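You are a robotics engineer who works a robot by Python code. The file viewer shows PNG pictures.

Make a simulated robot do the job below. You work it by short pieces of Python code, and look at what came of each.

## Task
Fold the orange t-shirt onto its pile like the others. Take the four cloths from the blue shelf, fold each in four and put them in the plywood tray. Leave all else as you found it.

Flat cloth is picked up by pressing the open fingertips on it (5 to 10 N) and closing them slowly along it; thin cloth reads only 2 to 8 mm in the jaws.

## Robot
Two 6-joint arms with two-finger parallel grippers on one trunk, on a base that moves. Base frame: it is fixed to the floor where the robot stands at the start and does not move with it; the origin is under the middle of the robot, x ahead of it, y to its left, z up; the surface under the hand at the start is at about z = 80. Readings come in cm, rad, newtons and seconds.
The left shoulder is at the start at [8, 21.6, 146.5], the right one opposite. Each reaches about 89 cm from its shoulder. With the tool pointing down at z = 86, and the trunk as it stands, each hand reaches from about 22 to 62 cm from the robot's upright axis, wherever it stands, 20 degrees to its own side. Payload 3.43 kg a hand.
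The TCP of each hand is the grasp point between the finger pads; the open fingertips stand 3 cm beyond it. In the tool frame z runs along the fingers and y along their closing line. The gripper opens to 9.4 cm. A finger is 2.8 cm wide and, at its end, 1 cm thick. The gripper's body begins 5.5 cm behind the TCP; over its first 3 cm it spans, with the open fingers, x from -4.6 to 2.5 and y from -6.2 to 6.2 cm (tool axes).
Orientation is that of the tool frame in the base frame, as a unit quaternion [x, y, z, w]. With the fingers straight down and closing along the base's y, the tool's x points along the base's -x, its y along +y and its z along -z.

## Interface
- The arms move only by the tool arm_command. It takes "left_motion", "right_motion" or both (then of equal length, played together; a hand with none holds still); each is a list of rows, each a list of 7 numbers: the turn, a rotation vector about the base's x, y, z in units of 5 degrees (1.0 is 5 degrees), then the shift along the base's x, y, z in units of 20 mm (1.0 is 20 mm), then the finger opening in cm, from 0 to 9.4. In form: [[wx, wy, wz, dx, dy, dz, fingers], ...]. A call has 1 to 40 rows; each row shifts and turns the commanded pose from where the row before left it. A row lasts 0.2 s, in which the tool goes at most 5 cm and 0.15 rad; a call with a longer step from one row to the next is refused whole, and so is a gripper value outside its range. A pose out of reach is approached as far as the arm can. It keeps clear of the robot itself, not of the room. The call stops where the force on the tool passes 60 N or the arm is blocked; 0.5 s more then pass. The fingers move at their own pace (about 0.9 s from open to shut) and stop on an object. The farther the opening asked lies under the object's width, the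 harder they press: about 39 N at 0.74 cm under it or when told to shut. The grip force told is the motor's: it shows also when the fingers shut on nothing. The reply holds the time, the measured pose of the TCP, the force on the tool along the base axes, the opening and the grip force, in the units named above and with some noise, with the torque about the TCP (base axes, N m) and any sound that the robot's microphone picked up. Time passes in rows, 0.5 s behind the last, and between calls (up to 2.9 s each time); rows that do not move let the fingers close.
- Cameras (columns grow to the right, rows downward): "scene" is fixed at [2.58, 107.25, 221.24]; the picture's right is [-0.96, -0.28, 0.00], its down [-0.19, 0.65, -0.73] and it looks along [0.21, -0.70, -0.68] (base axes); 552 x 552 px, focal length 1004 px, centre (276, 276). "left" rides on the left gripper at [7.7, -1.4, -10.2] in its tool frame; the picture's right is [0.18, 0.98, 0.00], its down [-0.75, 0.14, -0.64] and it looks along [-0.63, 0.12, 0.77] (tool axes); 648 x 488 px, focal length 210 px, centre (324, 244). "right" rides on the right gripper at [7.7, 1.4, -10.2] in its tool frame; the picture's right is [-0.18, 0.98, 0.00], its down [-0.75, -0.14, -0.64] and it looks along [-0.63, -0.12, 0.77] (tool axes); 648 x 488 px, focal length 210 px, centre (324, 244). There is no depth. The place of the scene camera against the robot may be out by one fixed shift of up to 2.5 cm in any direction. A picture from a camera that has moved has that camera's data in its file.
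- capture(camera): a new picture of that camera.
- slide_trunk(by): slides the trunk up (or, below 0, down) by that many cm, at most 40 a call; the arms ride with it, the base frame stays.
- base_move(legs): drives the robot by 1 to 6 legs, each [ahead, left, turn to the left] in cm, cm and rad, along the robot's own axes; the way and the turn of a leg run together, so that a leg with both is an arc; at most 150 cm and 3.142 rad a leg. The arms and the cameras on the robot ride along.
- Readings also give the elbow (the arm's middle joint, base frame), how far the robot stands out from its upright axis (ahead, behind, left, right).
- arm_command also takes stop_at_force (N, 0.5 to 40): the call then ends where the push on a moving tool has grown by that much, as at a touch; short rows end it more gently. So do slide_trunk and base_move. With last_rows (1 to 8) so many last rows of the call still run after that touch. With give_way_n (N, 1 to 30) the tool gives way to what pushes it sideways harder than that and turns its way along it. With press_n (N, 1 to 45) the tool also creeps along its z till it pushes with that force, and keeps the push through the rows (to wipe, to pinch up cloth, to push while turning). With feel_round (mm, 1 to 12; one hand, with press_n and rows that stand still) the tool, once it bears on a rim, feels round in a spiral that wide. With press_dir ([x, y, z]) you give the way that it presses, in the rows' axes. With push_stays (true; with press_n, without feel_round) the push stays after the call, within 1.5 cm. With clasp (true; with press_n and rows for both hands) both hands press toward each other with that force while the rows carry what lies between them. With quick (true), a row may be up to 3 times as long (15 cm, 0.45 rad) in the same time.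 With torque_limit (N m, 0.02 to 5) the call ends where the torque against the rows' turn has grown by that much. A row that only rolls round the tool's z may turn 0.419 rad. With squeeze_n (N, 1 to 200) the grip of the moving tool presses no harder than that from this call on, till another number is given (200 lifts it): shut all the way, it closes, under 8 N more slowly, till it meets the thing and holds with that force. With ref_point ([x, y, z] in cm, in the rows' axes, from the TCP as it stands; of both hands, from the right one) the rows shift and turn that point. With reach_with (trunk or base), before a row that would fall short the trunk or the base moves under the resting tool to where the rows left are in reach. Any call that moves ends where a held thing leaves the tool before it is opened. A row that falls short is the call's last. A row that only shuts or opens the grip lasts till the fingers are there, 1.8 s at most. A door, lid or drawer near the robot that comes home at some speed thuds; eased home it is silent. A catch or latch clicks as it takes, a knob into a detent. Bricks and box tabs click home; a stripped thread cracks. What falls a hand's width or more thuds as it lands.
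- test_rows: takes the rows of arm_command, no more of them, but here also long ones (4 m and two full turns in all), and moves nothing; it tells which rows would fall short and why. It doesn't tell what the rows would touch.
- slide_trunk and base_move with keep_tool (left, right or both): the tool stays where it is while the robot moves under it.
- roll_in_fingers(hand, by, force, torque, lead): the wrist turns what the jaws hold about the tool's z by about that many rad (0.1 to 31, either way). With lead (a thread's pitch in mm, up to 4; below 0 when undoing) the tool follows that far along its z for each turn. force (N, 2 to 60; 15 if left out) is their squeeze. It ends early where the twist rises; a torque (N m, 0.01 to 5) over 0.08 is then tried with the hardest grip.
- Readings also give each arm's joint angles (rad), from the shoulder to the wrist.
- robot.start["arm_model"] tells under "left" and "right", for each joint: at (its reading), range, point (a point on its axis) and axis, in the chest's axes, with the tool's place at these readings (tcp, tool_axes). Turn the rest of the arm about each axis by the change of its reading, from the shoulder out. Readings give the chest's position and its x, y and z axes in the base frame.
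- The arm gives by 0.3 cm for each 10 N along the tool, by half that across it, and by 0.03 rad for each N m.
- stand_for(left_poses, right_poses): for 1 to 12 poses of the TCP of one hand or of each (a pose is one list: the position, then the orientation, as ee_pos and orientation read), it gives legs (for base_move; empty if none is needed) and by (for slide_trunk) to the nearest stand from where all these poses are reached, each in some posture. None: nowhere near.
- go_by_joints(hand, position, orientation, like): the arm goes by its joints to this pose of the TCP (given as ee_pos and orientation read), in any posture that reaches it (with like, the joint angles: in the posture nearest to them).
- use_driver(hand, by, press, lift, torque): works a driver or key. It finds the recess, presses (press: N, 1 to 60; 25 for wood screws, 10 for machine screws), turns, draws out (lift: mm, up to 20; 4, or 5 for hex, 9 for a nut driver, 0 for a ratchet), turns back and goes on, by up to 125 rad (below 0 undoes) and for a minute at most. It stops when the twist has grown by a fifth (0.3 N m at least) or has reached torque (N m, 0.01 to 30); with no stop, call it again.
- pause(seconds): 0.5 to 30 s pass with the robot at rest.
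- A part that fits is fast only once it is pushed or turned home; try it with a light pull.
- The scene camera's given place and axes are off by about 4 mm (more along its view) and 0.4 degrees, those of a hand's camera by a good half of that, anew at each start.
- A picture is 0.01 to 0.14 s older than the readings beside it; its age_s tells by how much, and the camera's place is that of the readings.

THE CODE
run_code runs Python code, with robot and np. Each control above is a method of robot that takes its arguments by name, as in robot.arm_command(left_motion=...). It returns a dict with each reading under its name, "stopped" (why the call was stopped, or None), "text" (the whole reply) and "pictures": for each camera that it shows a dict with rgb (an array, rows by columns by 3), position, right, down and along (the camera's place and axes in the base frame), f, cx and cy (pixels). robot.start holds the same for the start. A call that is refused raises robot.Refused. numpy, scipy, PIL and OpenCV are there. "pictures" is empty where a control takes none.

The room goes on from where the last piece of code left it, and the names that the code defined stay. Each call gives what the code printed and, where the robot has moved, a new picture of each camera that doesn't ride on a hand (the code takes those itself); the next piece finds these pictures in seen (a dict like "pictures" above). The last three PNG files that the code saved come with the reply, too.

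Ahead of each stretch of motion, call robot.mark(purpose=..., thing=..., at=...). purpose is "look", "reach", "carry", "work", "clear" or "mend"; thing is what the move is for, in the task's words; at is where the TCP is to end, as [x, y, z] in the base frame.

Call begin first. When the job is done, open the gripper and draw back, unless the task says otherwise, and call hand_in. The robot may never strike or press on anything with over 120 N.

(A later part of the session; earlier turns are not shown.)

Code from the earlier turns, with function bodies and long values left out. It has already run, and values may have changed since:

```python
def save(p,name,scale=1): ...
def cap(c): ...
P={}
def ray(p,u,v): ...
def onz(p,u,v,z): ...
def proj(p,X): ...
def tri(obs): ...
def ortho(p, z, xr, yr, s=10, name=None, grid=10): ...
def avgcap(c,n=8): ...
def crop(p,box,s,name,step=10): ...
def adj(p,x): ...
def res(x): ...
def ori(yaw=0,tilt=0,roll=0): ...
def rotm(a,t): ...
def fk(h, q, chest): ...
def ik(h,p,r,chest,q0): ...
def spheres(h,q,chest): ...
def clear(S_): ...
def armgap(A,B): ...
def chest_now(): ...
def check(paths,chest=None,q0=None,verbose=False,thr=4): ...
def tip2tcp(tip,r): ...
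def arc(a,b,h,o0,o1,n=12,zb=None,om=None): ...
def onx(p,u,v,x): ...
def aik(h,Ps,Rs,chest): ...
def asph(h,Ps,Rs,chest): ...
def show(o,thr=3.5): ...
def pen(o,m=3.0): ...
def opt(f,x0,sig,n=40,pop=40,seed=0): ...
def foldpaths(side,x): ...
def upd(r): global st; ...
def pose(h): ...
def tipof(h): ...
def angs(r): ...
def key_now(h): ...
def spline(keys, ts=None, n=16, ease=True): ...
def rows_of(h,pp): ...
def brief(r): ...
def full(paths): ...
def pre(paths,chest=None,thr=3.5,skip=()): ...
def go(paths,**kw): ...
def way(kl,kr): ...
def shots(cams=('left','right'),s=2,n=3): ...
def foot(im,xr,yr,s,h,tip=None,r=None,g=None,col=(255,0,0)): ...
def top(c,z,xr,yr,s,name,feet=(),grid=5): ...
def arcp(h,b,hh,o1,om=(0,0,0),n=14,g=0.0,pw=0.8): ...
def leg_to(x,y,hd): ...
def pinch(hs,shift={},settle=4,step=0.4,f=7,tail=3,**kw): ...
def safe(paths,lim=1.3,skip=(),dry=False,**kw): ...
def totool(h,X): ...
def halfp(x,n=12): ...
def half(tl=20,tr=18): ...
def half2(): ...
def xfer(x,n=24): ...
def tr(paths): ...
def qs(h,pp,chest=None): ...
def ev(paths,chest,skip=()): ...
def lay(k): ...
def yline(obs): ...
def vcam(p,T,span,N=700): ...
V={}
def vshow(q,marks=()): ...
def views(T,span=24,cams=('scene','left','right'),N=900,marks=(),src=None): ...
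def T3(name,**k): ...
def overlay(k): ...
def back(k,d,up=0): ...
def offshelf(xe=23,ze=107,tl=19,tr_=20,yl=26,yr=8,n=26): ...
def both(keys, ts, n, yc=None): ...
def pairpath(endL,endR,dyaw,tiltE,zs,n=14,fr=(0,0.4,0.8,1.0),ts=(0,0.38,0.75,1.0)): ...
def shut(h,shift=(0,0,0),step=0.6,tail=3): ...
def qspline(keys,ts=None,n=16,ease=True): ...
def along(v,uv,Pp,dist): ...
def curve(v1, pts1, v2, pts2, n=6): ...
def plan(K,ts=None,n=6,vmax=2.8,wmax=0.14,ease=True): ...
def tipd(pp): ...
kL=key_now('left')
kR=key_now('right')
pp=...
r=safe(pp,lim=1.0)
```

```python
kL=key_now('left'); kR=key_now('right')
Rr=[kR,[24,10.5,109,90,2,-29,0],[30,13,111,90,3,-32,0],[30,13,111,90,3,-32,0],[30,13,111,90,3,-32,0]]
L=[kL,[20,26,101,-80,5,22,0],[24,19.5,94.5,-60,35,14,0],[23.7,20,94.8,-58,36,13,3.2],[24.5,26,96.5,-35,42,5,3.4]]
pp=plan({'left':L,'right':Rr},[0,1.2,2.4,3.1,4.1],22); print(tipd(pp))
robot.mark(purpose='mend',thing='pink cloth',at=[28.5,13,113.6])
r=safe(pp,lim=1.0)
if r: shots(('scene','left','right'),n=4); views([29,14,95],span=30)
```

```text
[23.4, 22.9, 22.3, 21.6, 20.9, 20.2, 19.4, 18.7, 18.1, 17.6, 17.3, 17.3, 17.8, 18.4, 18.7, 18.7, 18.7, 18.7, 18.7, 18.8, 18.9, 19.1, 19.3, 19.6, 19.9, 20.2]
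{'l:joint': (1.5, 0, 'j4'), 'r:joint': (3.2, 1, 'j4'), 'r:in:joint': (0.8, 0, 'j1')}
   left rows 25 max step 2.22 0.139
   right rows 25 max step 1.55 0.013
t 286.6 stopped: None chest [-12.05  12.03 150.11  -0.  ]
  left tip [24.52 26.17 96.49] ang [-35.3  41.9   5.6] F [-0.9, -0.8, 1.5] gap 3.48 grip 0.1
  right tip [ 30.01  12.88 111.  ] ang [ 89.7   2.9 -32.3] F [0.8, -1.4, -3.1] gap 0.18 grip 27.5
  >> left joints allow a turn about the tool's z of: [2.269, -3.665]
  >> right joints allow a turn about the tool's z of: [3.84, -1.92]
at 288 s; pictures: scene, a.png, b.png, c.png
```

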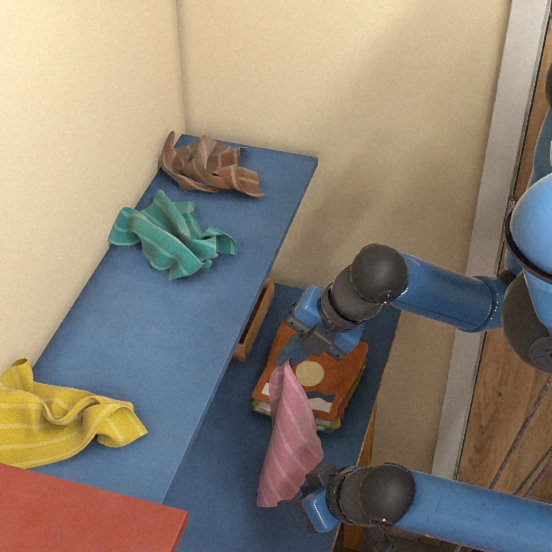

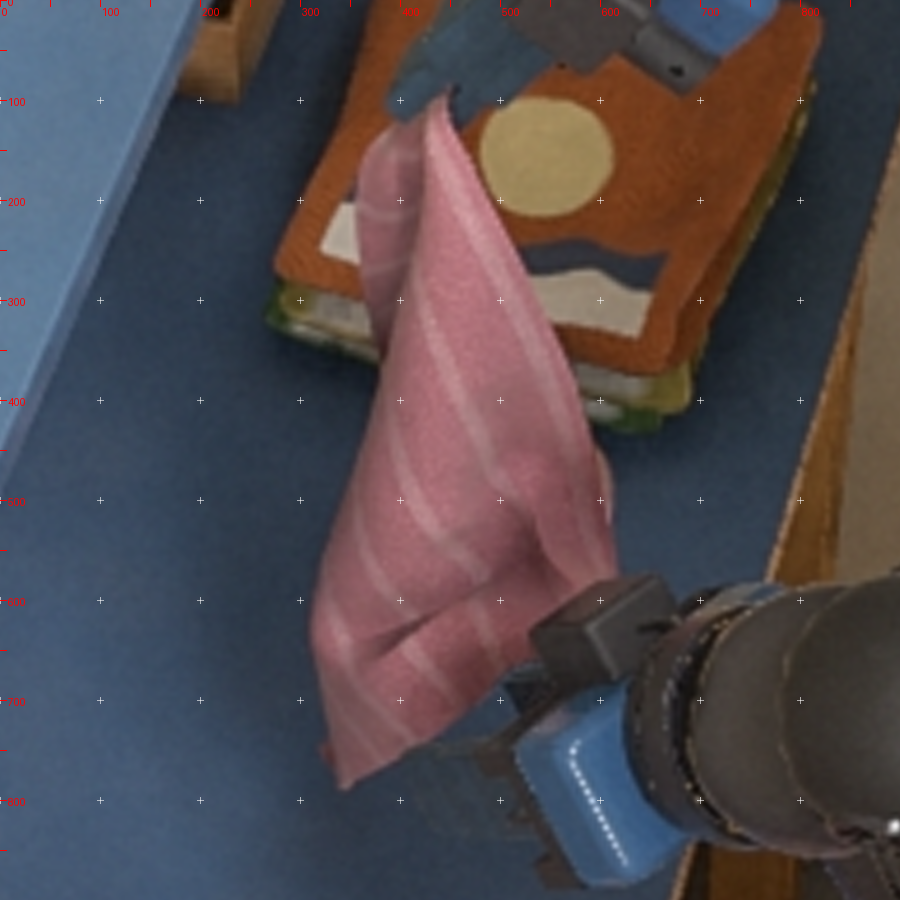

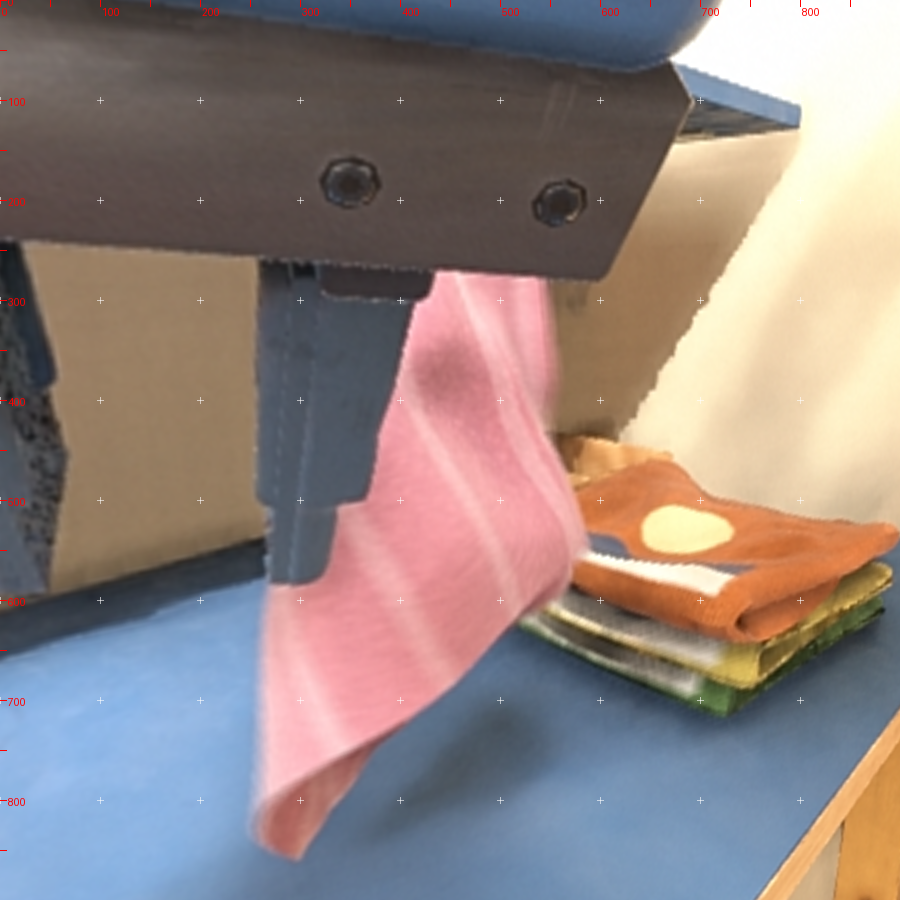

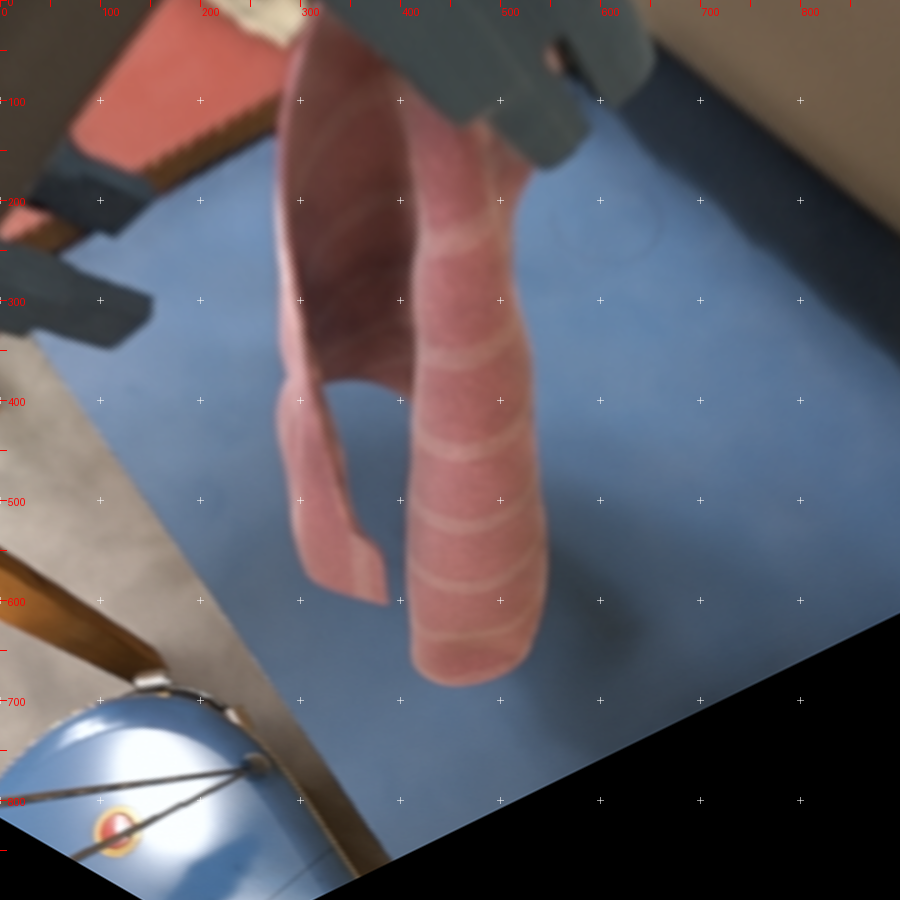

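```python
kL=key_now('left'); kR=key_now('right')
pp=plan({'left':[kL,[25.3,25.5,96.5,-8,42,0,3.2]],'right':[kR,[31.8,16.5,111,8,28,-2,0]]},None,17,wmax=0.11)
robot.mark(purpose='mend',thing='pink cloth',at=[23.3,25.8,98.7])
r=safe(pp,lim=1.0)
if r: shots(('scene','left','right'),n=2); shots(('scene','left','right'),n=4); views([31,20,93],span=22)
```

```text
{'r:joint': (3.0, 18, 'j6')}
   left rows 18 max step 0.1 0.03
   right rows 18 max step 0.3 0.108
t 291.9 stopped: None chest [-12.03  12.05 150.11  -0.  ]
  left tip [25.29 25.42 96.45] ang [-7.9 42.2 -0.1] F [-1.8, 0.6, 1.8] gap 3.18 grip 0.0
  right tip [ 31.89  16.53 111.02] ang [ 8.2 28.  -1.9] F [0.7, -0.8, -1.5] gap 0.18 grip 27.1
  >> left joints allow a turn about the tool's z of: [3.316, -2.618]
  >> right joints allow a turn about the tool's z of: [2.443, -3.491]
at 293 s; pictures: scene, a.png, b.png, c.png
```

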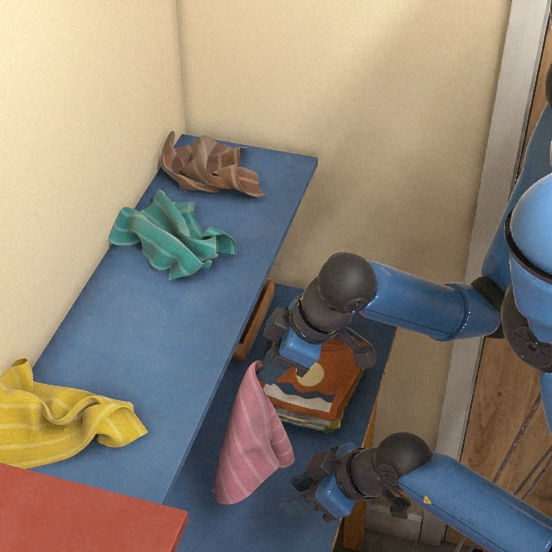

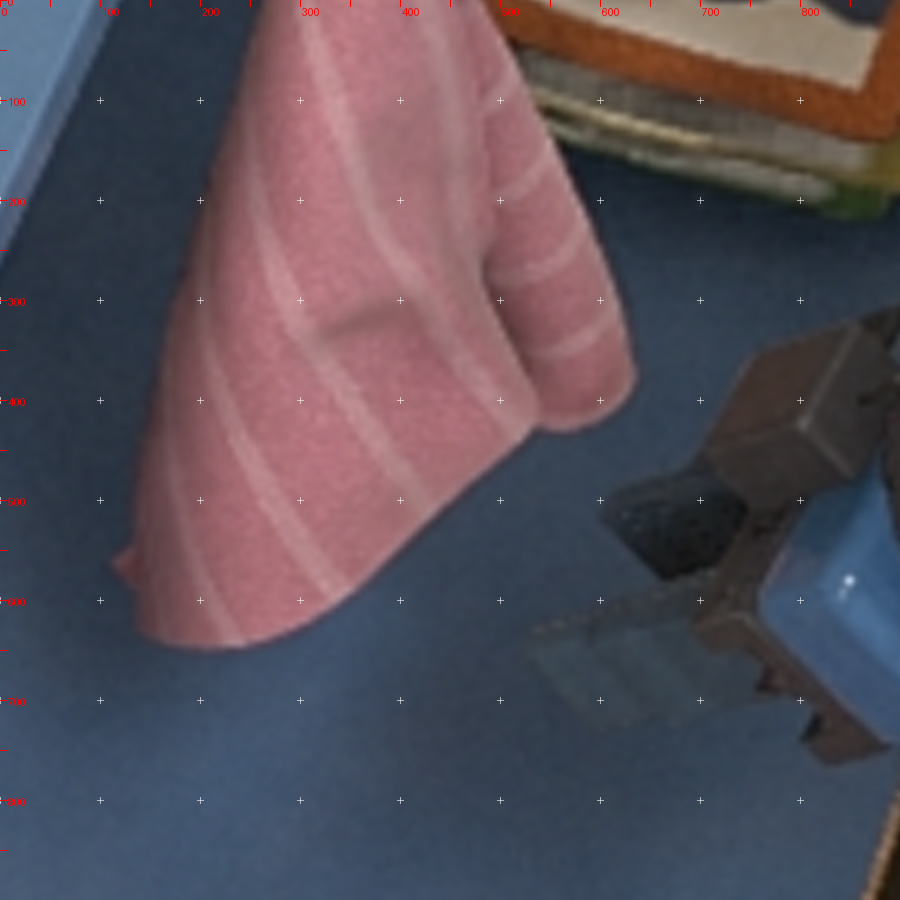

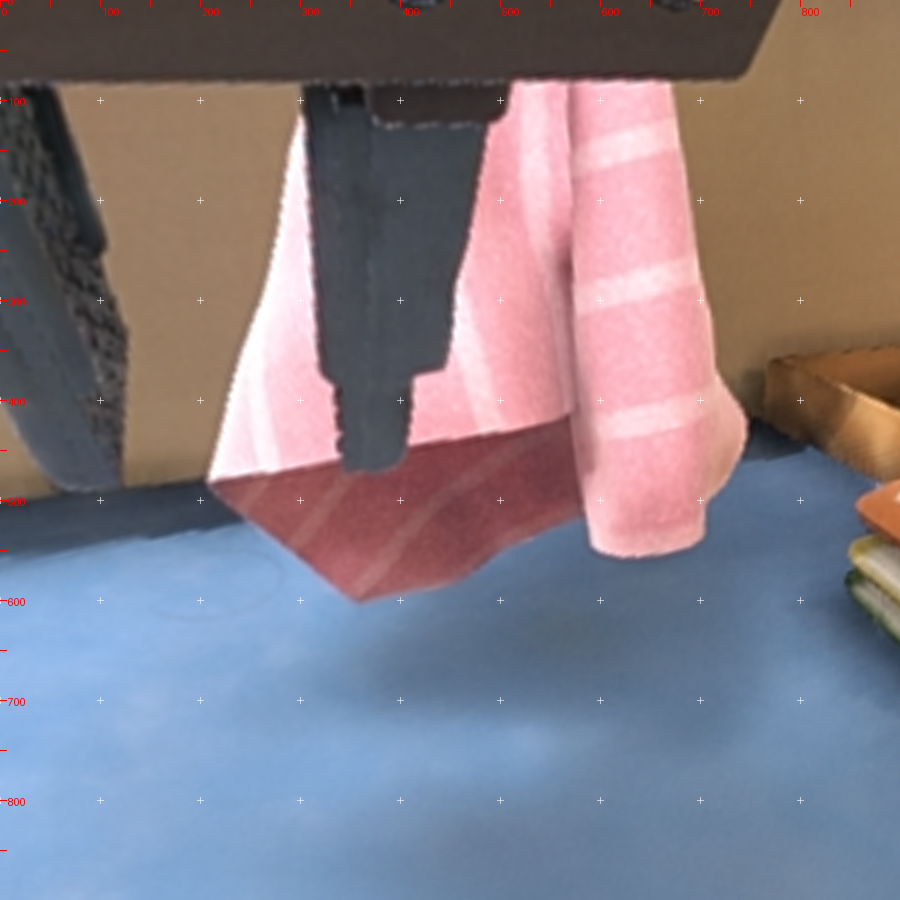

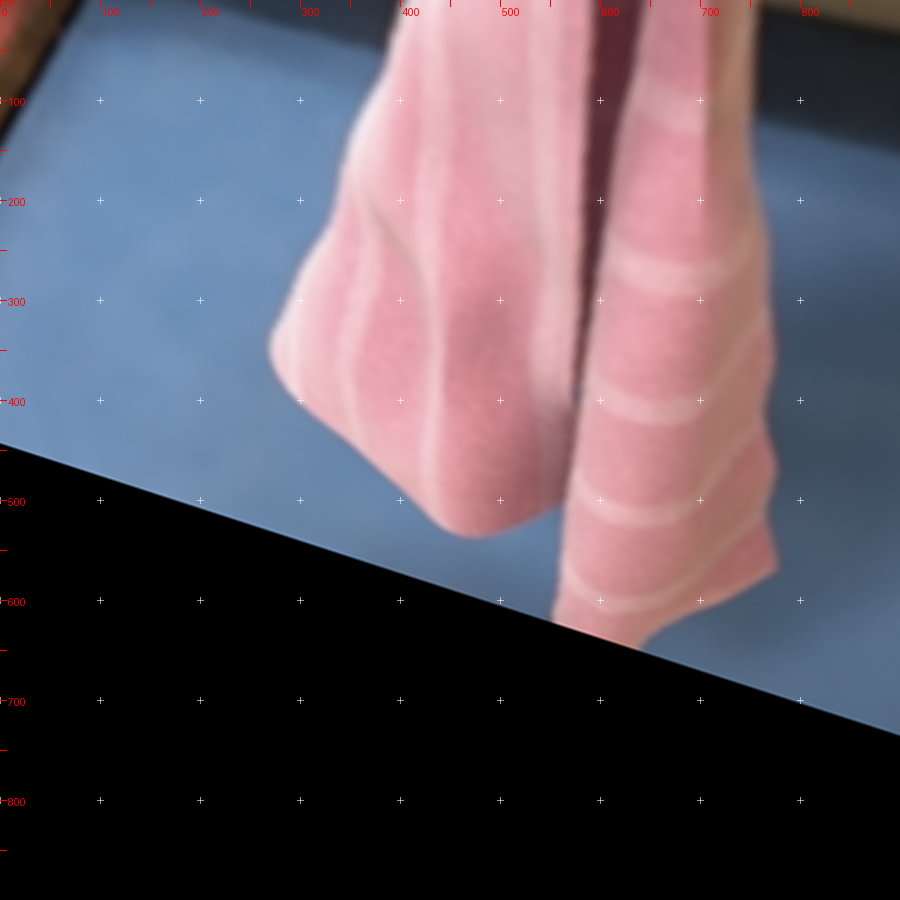

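```python
shots(('scene','left','right'),n=8); views([30,18,98],span=24)
```

```text
at 293 s; pictures: a.png, b.png, c.png
```

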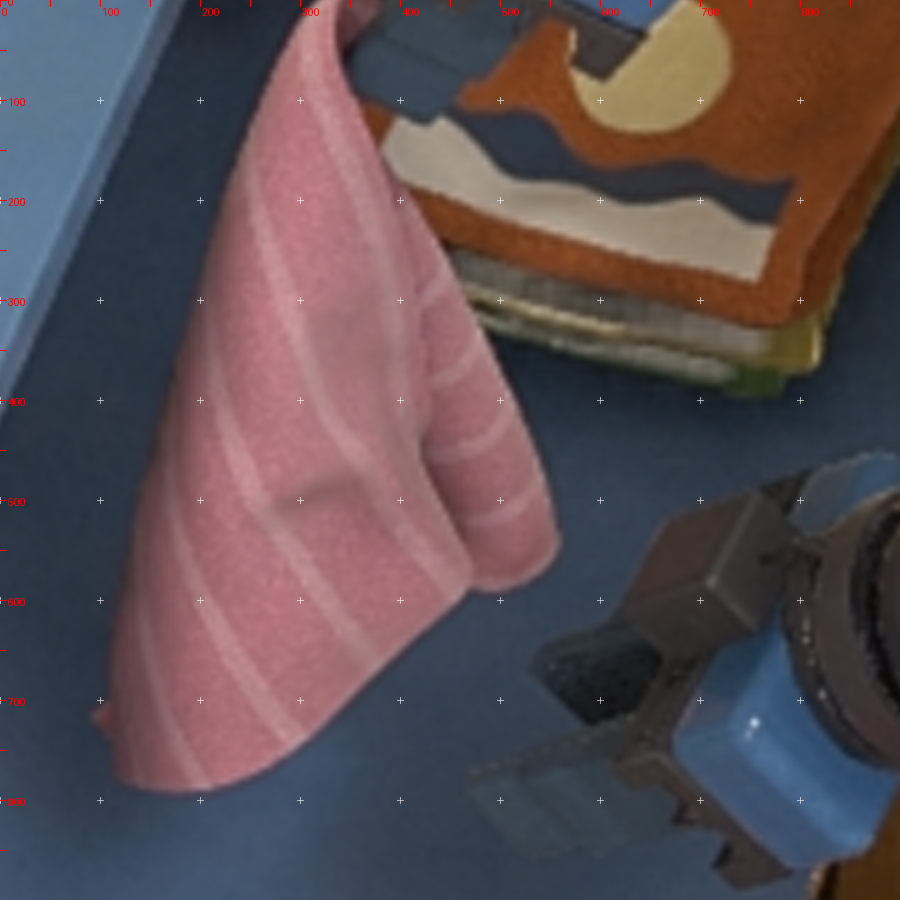

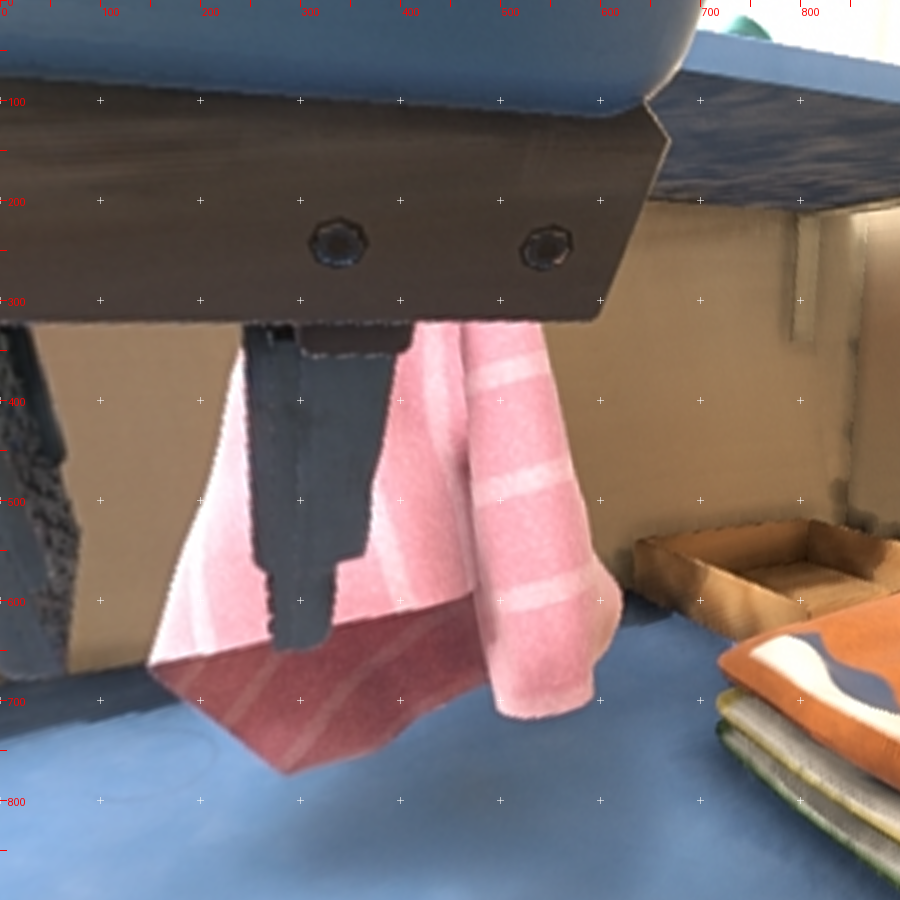

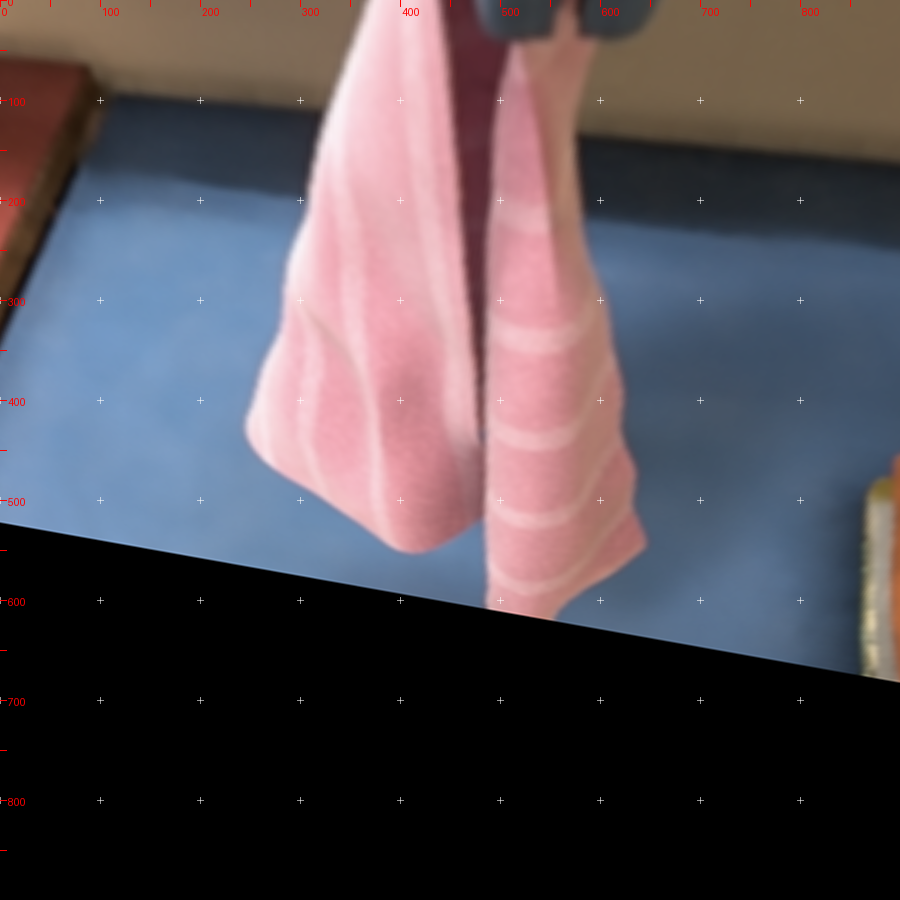

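```python
print('hem'); curve(V['r'],[(440,0),(455,150),(468,300),(482,440)],V['s'],[(335,40),(360,110),(400,190),(420,290),(428,430),(440,480),(470,570)],6)
print('s1'); curve(V['r'],[(410,0),(420,150),(445,300),(465,430)],V['s'],[(305,40),(340,150),(385,250),(398,400),(420,490),(460,585)],6)
print('s2'); curve(V['r'],[(335,130),(352,270),(372,400),(380,520)],V['s'],[(245,170),(290,310),(330,420),(390,490),(455,585)],5)
print('bottom'); curve(V['l'],[(472,592),(400,612),(270,640),(205,653),(150,663)],V['s'],[(470,592),(375,668),(300,745),(205,790),(120,775)],6)
print('bottom r'); curve(V['r'],[(482,520),(420,552),(380,535),(310,490),(247,430)],V['s'],[(470,592),(375,668),(300,745),(205,790),(120,775)],6)
T3('tube end',s=(545,560),l=(545,715)); T3('C',l=(287,772),s=(92,715))
```

```text
hem
   [440.   0.] [383. 156.] [ 31.64  18.38 109.91] 0.2
   [449.  88.] [399. 187.] [ 31.29  18.18 108.56] 1.9
   [457. 176.] [408. 228.] [ 31.11  17.99 106.77] 3.4
   [465. 264.] [419. 283.] [ 30.91  17.81 104.5 ] 0.7
   [473. 352.] [424. 353.] [ 30.87  17.57 101.37] 2.2
   [482. 440.] [430. 436.] [30.8  17.21 97.31] 0.6
s1
   [410.   0.] [355. 183.] [ 32.21  18.99 109.42] 4.5
   [416.  87.] [370. 216.] [ 31.86  18.86 108.03] 0.2
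   [424. 173.] [386. 256.] [ 31.5   18.7  106.36] 1.6
   [438. 259.] [391. 314.] [ 31.48  18.48 103.85] 3.3
   [452. 344.] [396. 379.] [ 31.45  18.16 100.76] 2.0
   [465. 430.] [410. 450.] [31.17 17.71 97.18] 3.0
s2
   [335. 130.] [295. 323.] [ 33.25  20.86 105.59] 2.1
   [347. 227.] [317. 385.] [ 32.74  20.78 103.17] 0.2
   [360. 325.] [352. 446.] [ 31.9   20.53 100.59] 1.1
   [373. 422.] [404. 511.] [30.62 20.2  97.88] 1.9
   [380. 520.] [455. 585.] [29.22 19.96 94.72] 4.7
bottom
   [472. 592.] [470. 592.] [28.93 18.55 93.99] 61.0
   [408. 610.] [470. 592.] [28.96 19.6  94.12] 1.3
   [344. 624.] [416. 635.] [30.06 20.99 93.55] 1.7
   [280. 638.] [363. 680.] [31.1  22.48 93.03] 0.6
   [215. 651.] [315. 730.] [31.97 24.08 92.57] 1.9
   [150. 663.] [233. 777.] [33.8  25.68 91.78] 0.6
bottom r
   [482. 520.] [252. 768.] [36.3  17.28 79.47] 0.0
   [432. 546.] [458. 602.] [29.62 18.55 92.01] 0.0
   [380. 535.] [470. 592.] [28.82 19.92 94.51] 4.0
   [332. 504.] [441. 615.] [29.25 21.37 95.24] 0.5
   [288. 469.] [383. 662.] [30.38 23.   94.85] 0.2
   [247. 430.] [276. 756.] [32.69 25.29 92.67] 0.9
tube end [27.88 16.05 91.18] [[-1.8, 4.4], [3.9, -3.0]]
C [39.97 20.45 84.28] [[8.0, -8.6], [-0.7, 14.9]]
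at 293 s; pictures: none, as the robot has not moved
```

```python
kL=key_now('left'); kR=key_now('right')
Rk=[32,20,111,-32,21,18,0]
for tilt in (52,60):
  for yaw in (8,15):
    tg=[32.6,22,101,yaw,tilt,0,2.2]
    pp=plan({'left':[kL,back(tg,5.5),tg,[31.5,23,93.5,yaw,tilt,0,1.4]],'right':[kR,Rk,Rk,Rk]},[0,2,3,4],20)
    o=ev(full(pp),chest_now(),()); print(yaw,tilt,{k:(round(float(v[0]),1),int(v[1]),v[2]) for k,v in o.items() if v[0]<3.5})
```

```text
8 52 {'r:joint': (3.1, 0, 'j6'), 'arms': (2.2, 8, 'body/cam'), 'l:in:joint': (3.5, 9, 'j1'), 'r:in:joint': (3.5, 10, 'j1')}
15 52 {'r:joint': (3.1, 0, 'j6'), 'arms': (-0.0, 11, 'ball/fore'), 'l:in:joint': (2.2, 9, 'j1'), 'r:in:joint': (3.5, 10, 'j1')}
8 60 {'r:joint': (3.1, 0, 'j6'), 'l:in:joint': (1.6, 9, 'j1'), 'r:in:joint': (3.5, 10, 'j1')}
15 60 {'r:joint': (3.1, 0, 'j6'), 'arms': (1.8, 11, 'ball/fore'), 'l:in:joint': (0.3, 9, 'j1'), 'r:in:joint': (3.5, 10, 'j1')}
at 293 s; pictures: none, as the robot has not moved
```

```python
tg=[32.6,22,101,8,58,0,2.4]
pp=plan({'left':[kL,back(tg,6.8)],'right':[kR,Rk]},None,12,wmax=0.09)
r=safe(pp,lim=1.0)
if r: shots(('scene','left','right'),n=2); shots(('scene','left','right'),n=5); views([31.5,21.5,99],span=22)
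```

```text
{'r:joint': (3.0, 1, 'j6'), 'arms': (3.5, 10, 'body/cam'), 'l:in:joint': (1.3, 12, 'j1'), 'r:in:joint': (3.5, 12, 'j1')}
   left rows 12 max step 0.98 0.043
   right rows 12 max step 0.36 0.071
t 296.1 stopped: None chest [-12.03  12.05 150.11  -0.  ]
  left tip [ 26.9   21.23 104.67] ang [ 8.7 57.8 -0.6] F [-2.5, 0.2, -0.2] gap 2.58 grip 0.2
  right tip [ 32.    20.05 110.99] ang [-32.2  21.1  18.1] F [-0.4, -0.9, -2.6] gap 0.18 grip 27.7
  >> left joints allow a turn about the tool's z of: [4.189, -1.745]
  >> right joints allow a turn about the tool's z of: [1.745, -4.189]
at 297 s; pictures: scene, a.png, b.png, c.png
```

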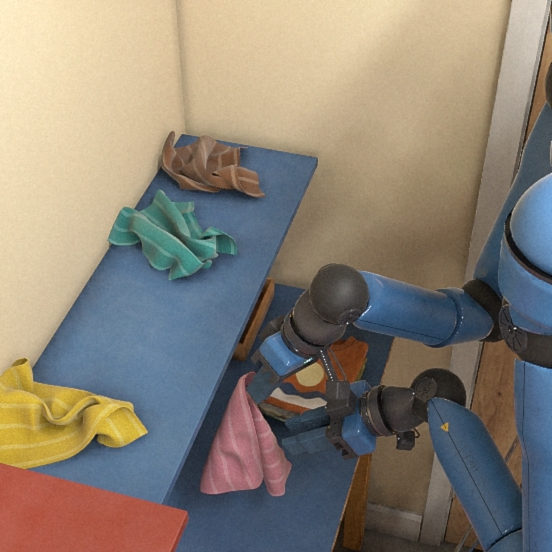

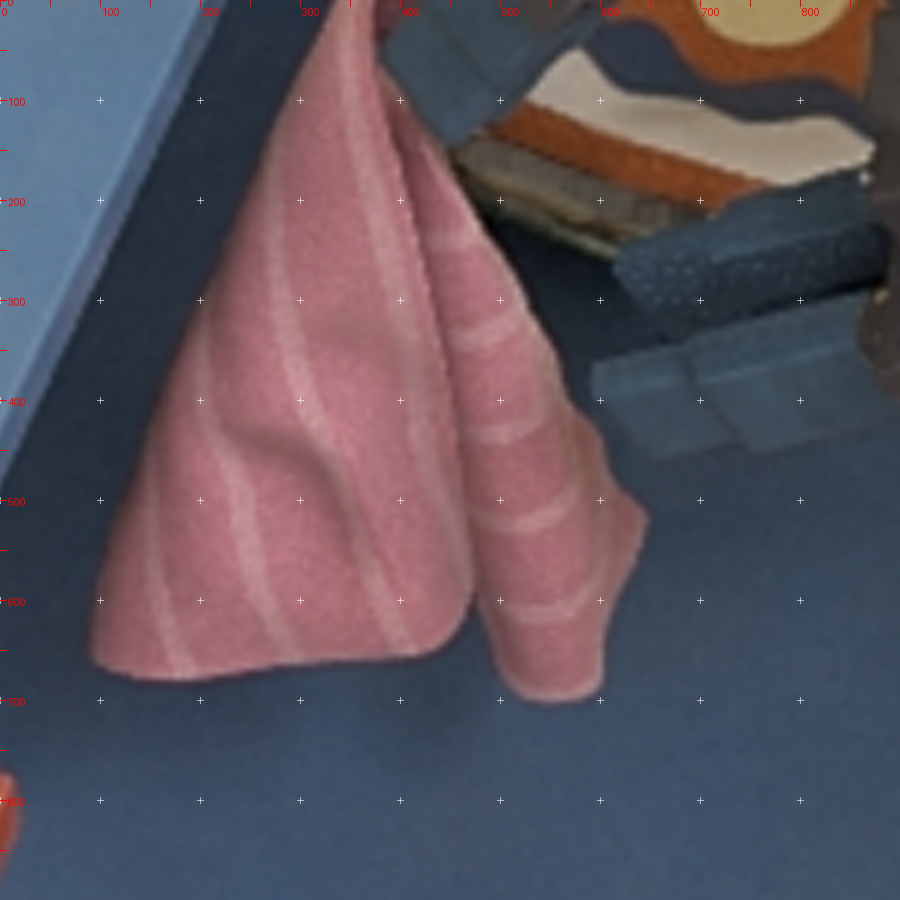

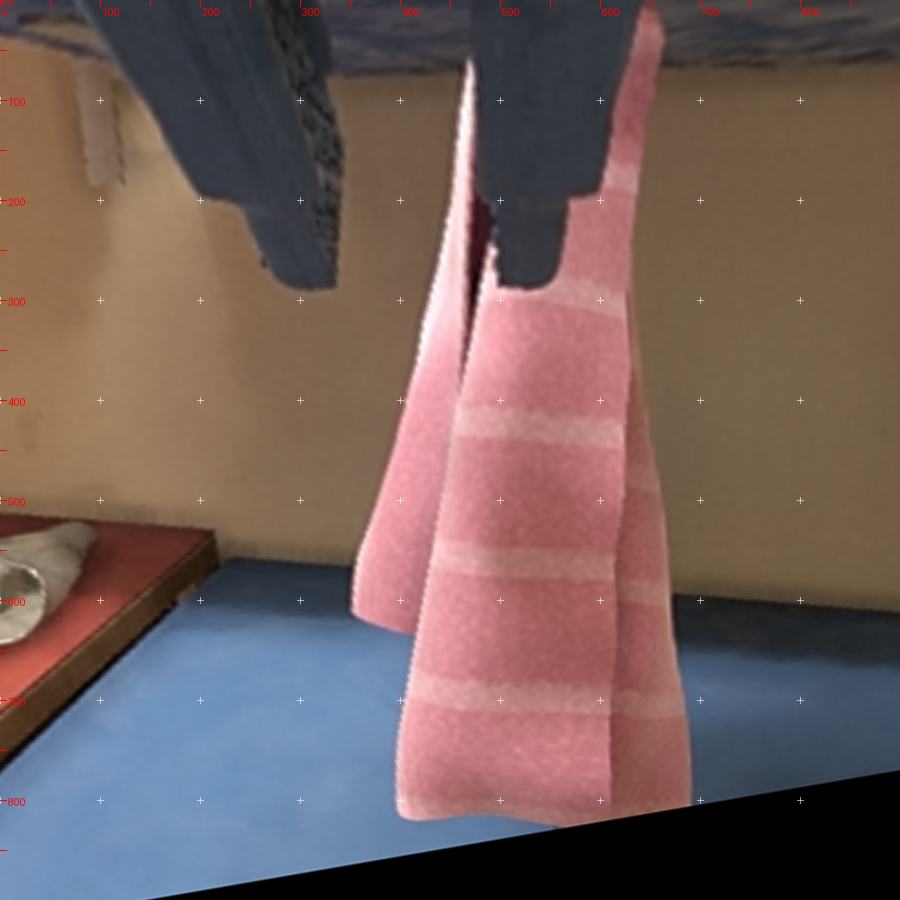

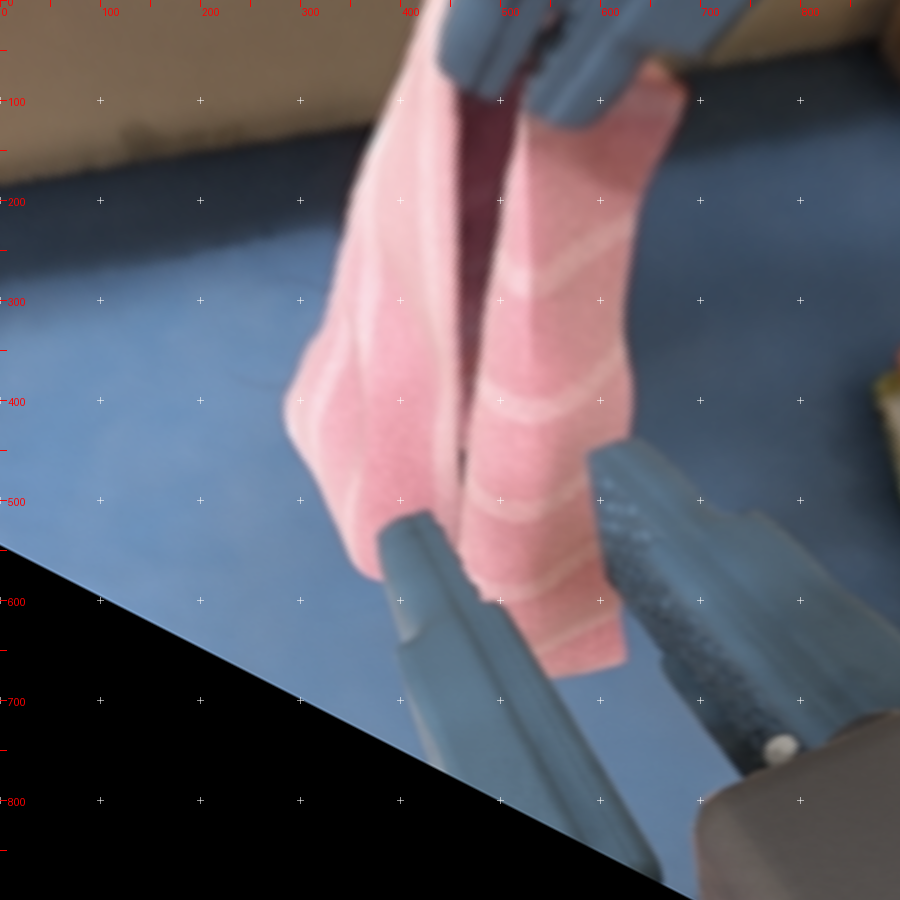

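```python
print('hem'); curve(V['r'],[(458,120),(458,300),(460,450),(455,540)],V['s'],[(378,50),(400,160),(425,270),(450,380),(465,480),(473,570)],6)
print('hem l'); curve(V['l'],[(470,100),(467,220),(465,330)],V['s'],[(378,50),(400,160),(425,270),(450,380),(465,480),(473,570)],4)
print('s1'); curve(V['r'],[(425,100),(425,250),(440,400),(445,500)],V['s'],[(355,50),(375,170),(400,280),(420,400),(440,500),(462,580)],5)
print('s2'); curve(V['r'],[(372,200),(365,330),(362,440),(355,540)],V['s'],[(275,200),(295,370),(330,460),(365,570),(400,650)],4)
print('tube +y side'); curve(V['l'],[(495,240),(458,410),(433,550),(408,690),(398,800)],V['r'],[(505,200),(487,300),(475,400),(467,490),(462,570)],5)
T3('D',s=(648,520),l=(610,828),r=(626,660))
```

```text
hem
   [458. 120.] [405. 181.] [ 32.75  21.07 108.33] 1.1
   [458. 204.] [417. 234.] [ 32.44  21.14 106.61] 0.5
   [458. 288.] [430. 292.] [ 32.1  21.2 104.6] 0.2
   [459. 372.] [446. 364.] [ 31.69  21.27 102.11] 3.2
   [460. 456.] [461. 450.] [31.32 21.31 98.87] 2.7
   [455. 540.] [472. 563.] [30.94 21.49 94.54] 2.2
hem l
   [470. 100.] [415. 227.] [ 32.44  21.24 107.01] 2.0
   [468. 177.] [426. 273.] [ 32.19  21.23 105.36] 1.2
   [466. 253.] [436. 318.] [ 31.95  21.2  103.67] 0.4
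   [465. 330.] [446. 364.] [ 31.7   21.17 101.93] 0.6
s1
   [425. 100.] [380. 192.] [ 33.21  21.56 108.4 ] 3.2
   [425. 200.] [394. 252.] [ 32.84  21.67 106.41] 0.9
   [430. 300.] [408. 326.] [ 32.51  21.7  103.78] 2.0
   [440. 400.] [423. 413.] [ 32.17  21.59 100.32] 0.4
   [445. 500.] [447. 527.] [31.55 21.63 96.01] 2.4
s2
   [372. 200.] [288. 312.] [ 35.27  22.37 103.98] 0.1
   [366. 313.] [313. 416.] [ 34.55  22.88 100.9 ] 2.8
   [362. 427.] [350. 523.] [33.43 23.42 97.63] 2.5
   [355. 540.] [400. 650.] [31.89 24.22 93.97] 3.1
tube +y side
   [495. 240.] [487. 298.] [ 32.2   20.56 103.96] 0.7
   [465. 379.] [473. 424.] [ 31.06  21.07 100.89] 0.3
   [439. 519.] [465. 523.] [30.04 21.47 97.78] 1.4
   [414. 659.] [462. 570.] [30.03 21.78 94.17] 26.9
   [398. 800.] [462. 570.] [31.43 21.93 89.23] 72.5
D [27.38 17.19 92.07] [[7.0, 5.1], [0.8, -1.3], [-0.6, -6.8]]
at 297 s; pictures: none, as the robot has not moved
```

```python
kL=key_now('left')
for z in (104,105,106):
  for tilt in (58,66,72):
    tg=[33.9,22.35,z,8,tilt,0,2.4]
    pp=plan({'left':[kL,back(tg,4),tg]},[0,1,2],8)
    o=ev(full(pp),chest_now(),()); print(z,tilt,{k:(round(float(v[0]),1),int(v[1]),v[2]) for k,v in o.items() if v[0]<3.4 and k[0]!='r'})
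```

```text
104 58 {'arms': (1.5, 4, 'body/cam'), 'l:in:joint': (1.4, 0, 'j1')}
104 66 {'arms': (3.4, 4, 'body/cam'), 'l:in:joint': (1.4, 0, 'j1')}
104 72 {'l:in:joint': (1.1, 2, 'j1')}
105 58 {'arms': (0.7, 4, 'body/cam'), 'l:in:joint': (1.4, 0, 'j1')}
105 66 {'arms': (2.5, 4, 'body/cam'), 'l:in:joint': (1.4, 0, 'j1')}
105 72 {'l:in:joint': (1.1, 2, 'j1')}
106 58 {'arms': (-0.1, 4, 'body/cam'), 'l:in:joint': (1.4, 0, 'j1')}
106 66 {'arms': (1.6, 4, 'body/cam'), 'l:in:joint': (1.4, 0, 'j1')}
106 72 {'arms': (3.1, 5, 'body/cam'), 'l:in:joint': (1.1, 2, 'j1')}
at 297 s; pictures: none, as the robot has not moved
```

```python
tg=[34.0,22.45,105.0,12,70,0,2.4]
def off(k,d,dy): k=back(k,d); k[1]+=dy; return k
pp=plan({'left':[kL,off(tg,4.2,1.1),off(tg,2.6,0.7),off(tg,2.0,0.0),tg]},[0,1.5,2.3,2.9,4],12)
robot.mark(purpose='mend',thing='pink cloth',at=[31.2,21.9,106])
r=safe(pp,lim=1.0)
if r: shots(('scene','left','right'),n=3); views([32.5,21.5,104],span=14)
```

```text
{'arms': (3.4, 11, 'body/body'), 'l:in:joint': (1.3, 2, 'j1'), 'r:in:joint': (3.4, 0, 'j1')}
   left rows 12 max step 0.93 0.059
t 299.7 stopped: None chest [-12.03  12.04 150.11  -0.  ]
  left tip [ 33.95  22.46 104.95] ang [11.  70.2  1.1] F [-3.5, -1.3, 1.6] gap 2.58 grip 0.0
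  right tip [ 32.    20.03 110.99] ang [-32.2  21.1  18.1] F [-0.3, -0.9, -2.6] gap 0.18 grip 27.5
  >> left joints allow a turn about the tool's z of: [4.189, -1.745]
at 301 s; pictures: scene, a.png, b.png, c.png
```

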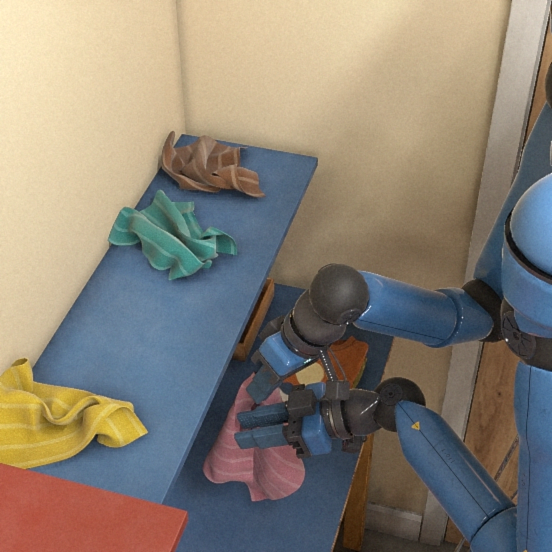

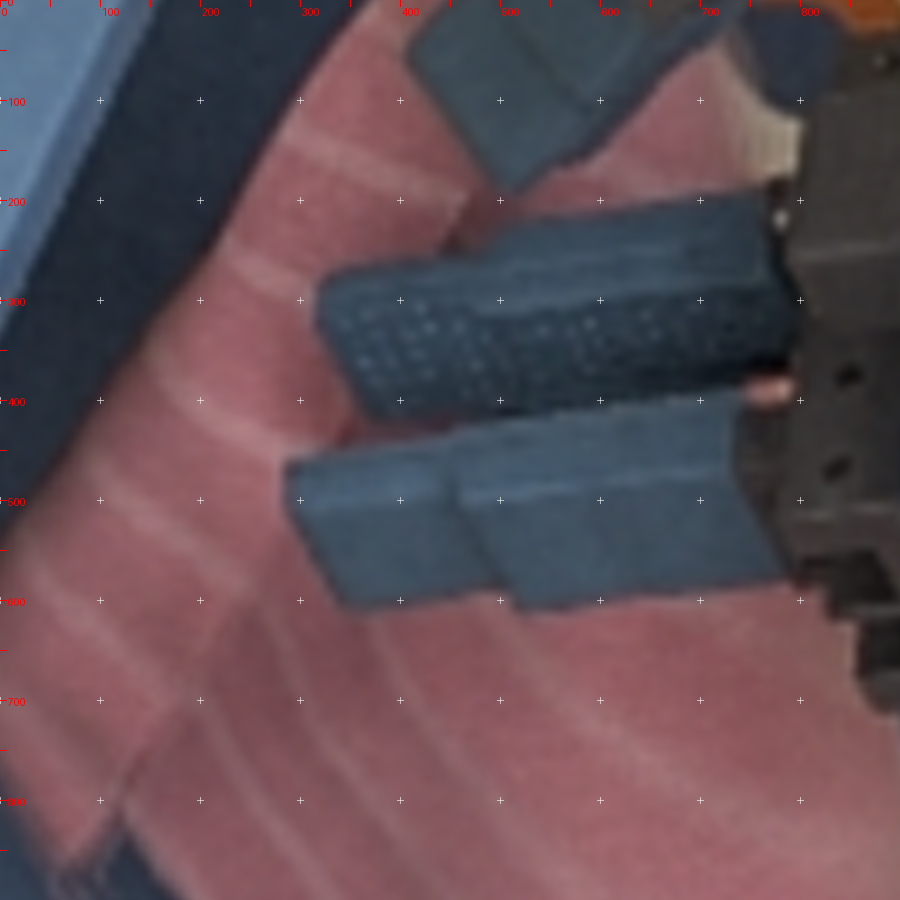

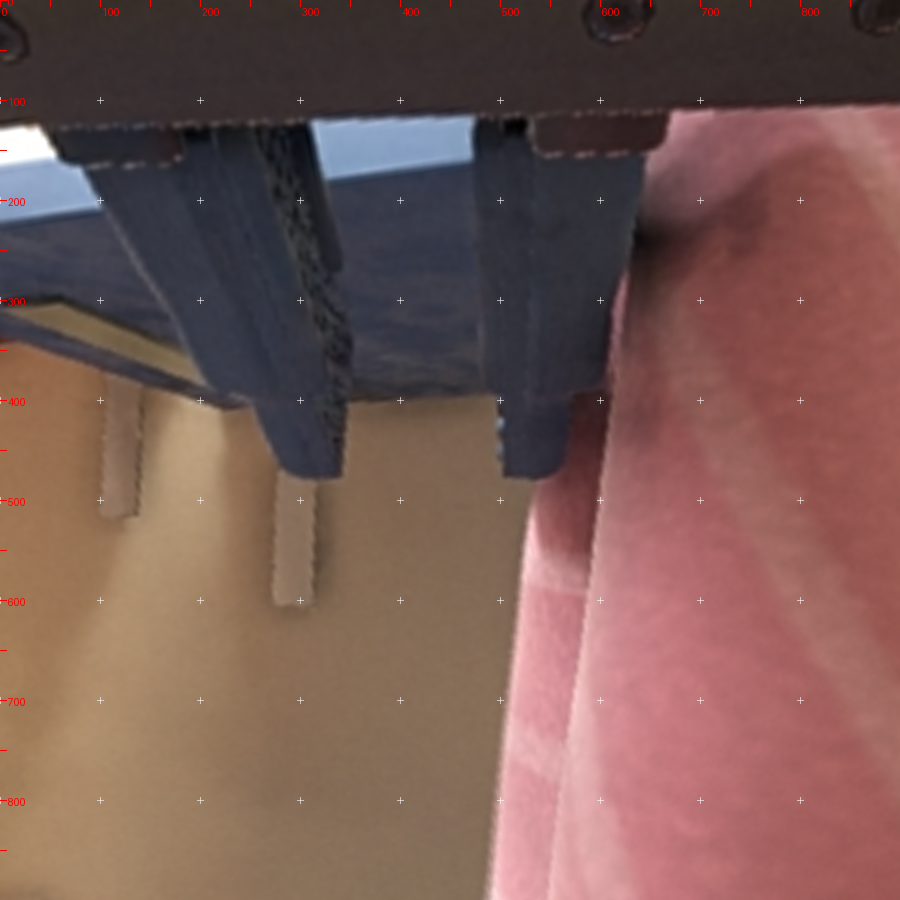

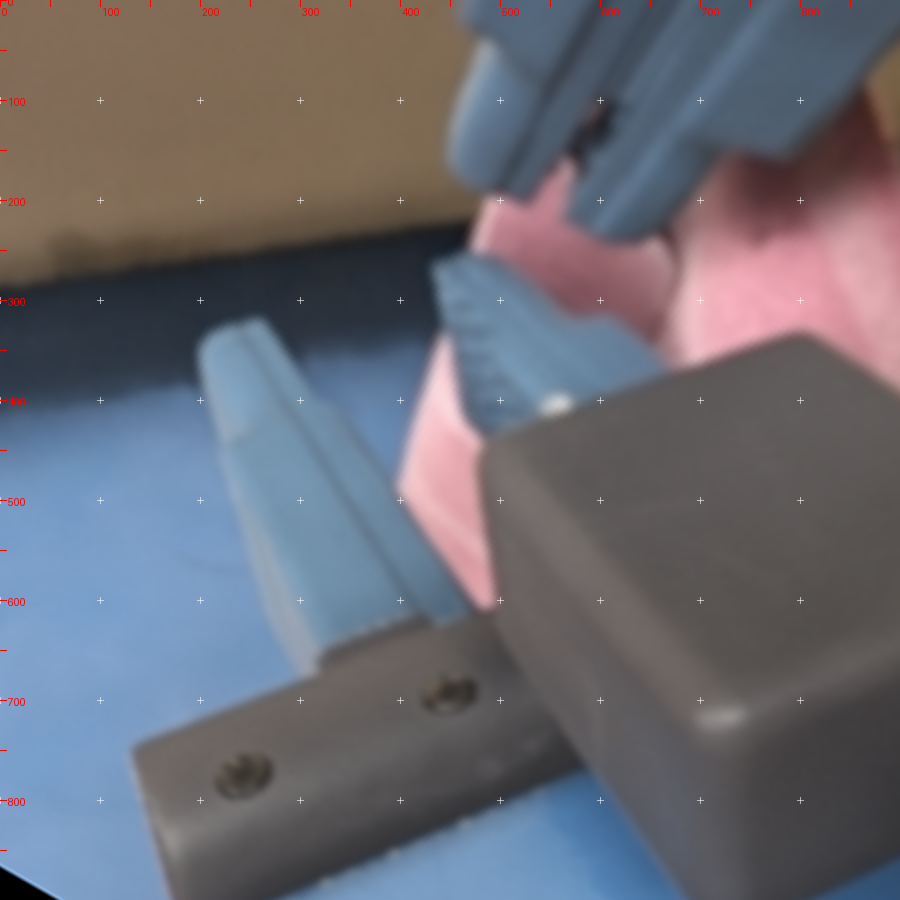

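```python
shots(('scene','left','right'),n=6); views([31,20,96],span=30)
```

```text
at 304 s; pictures: a.png, b.png, c.png
```

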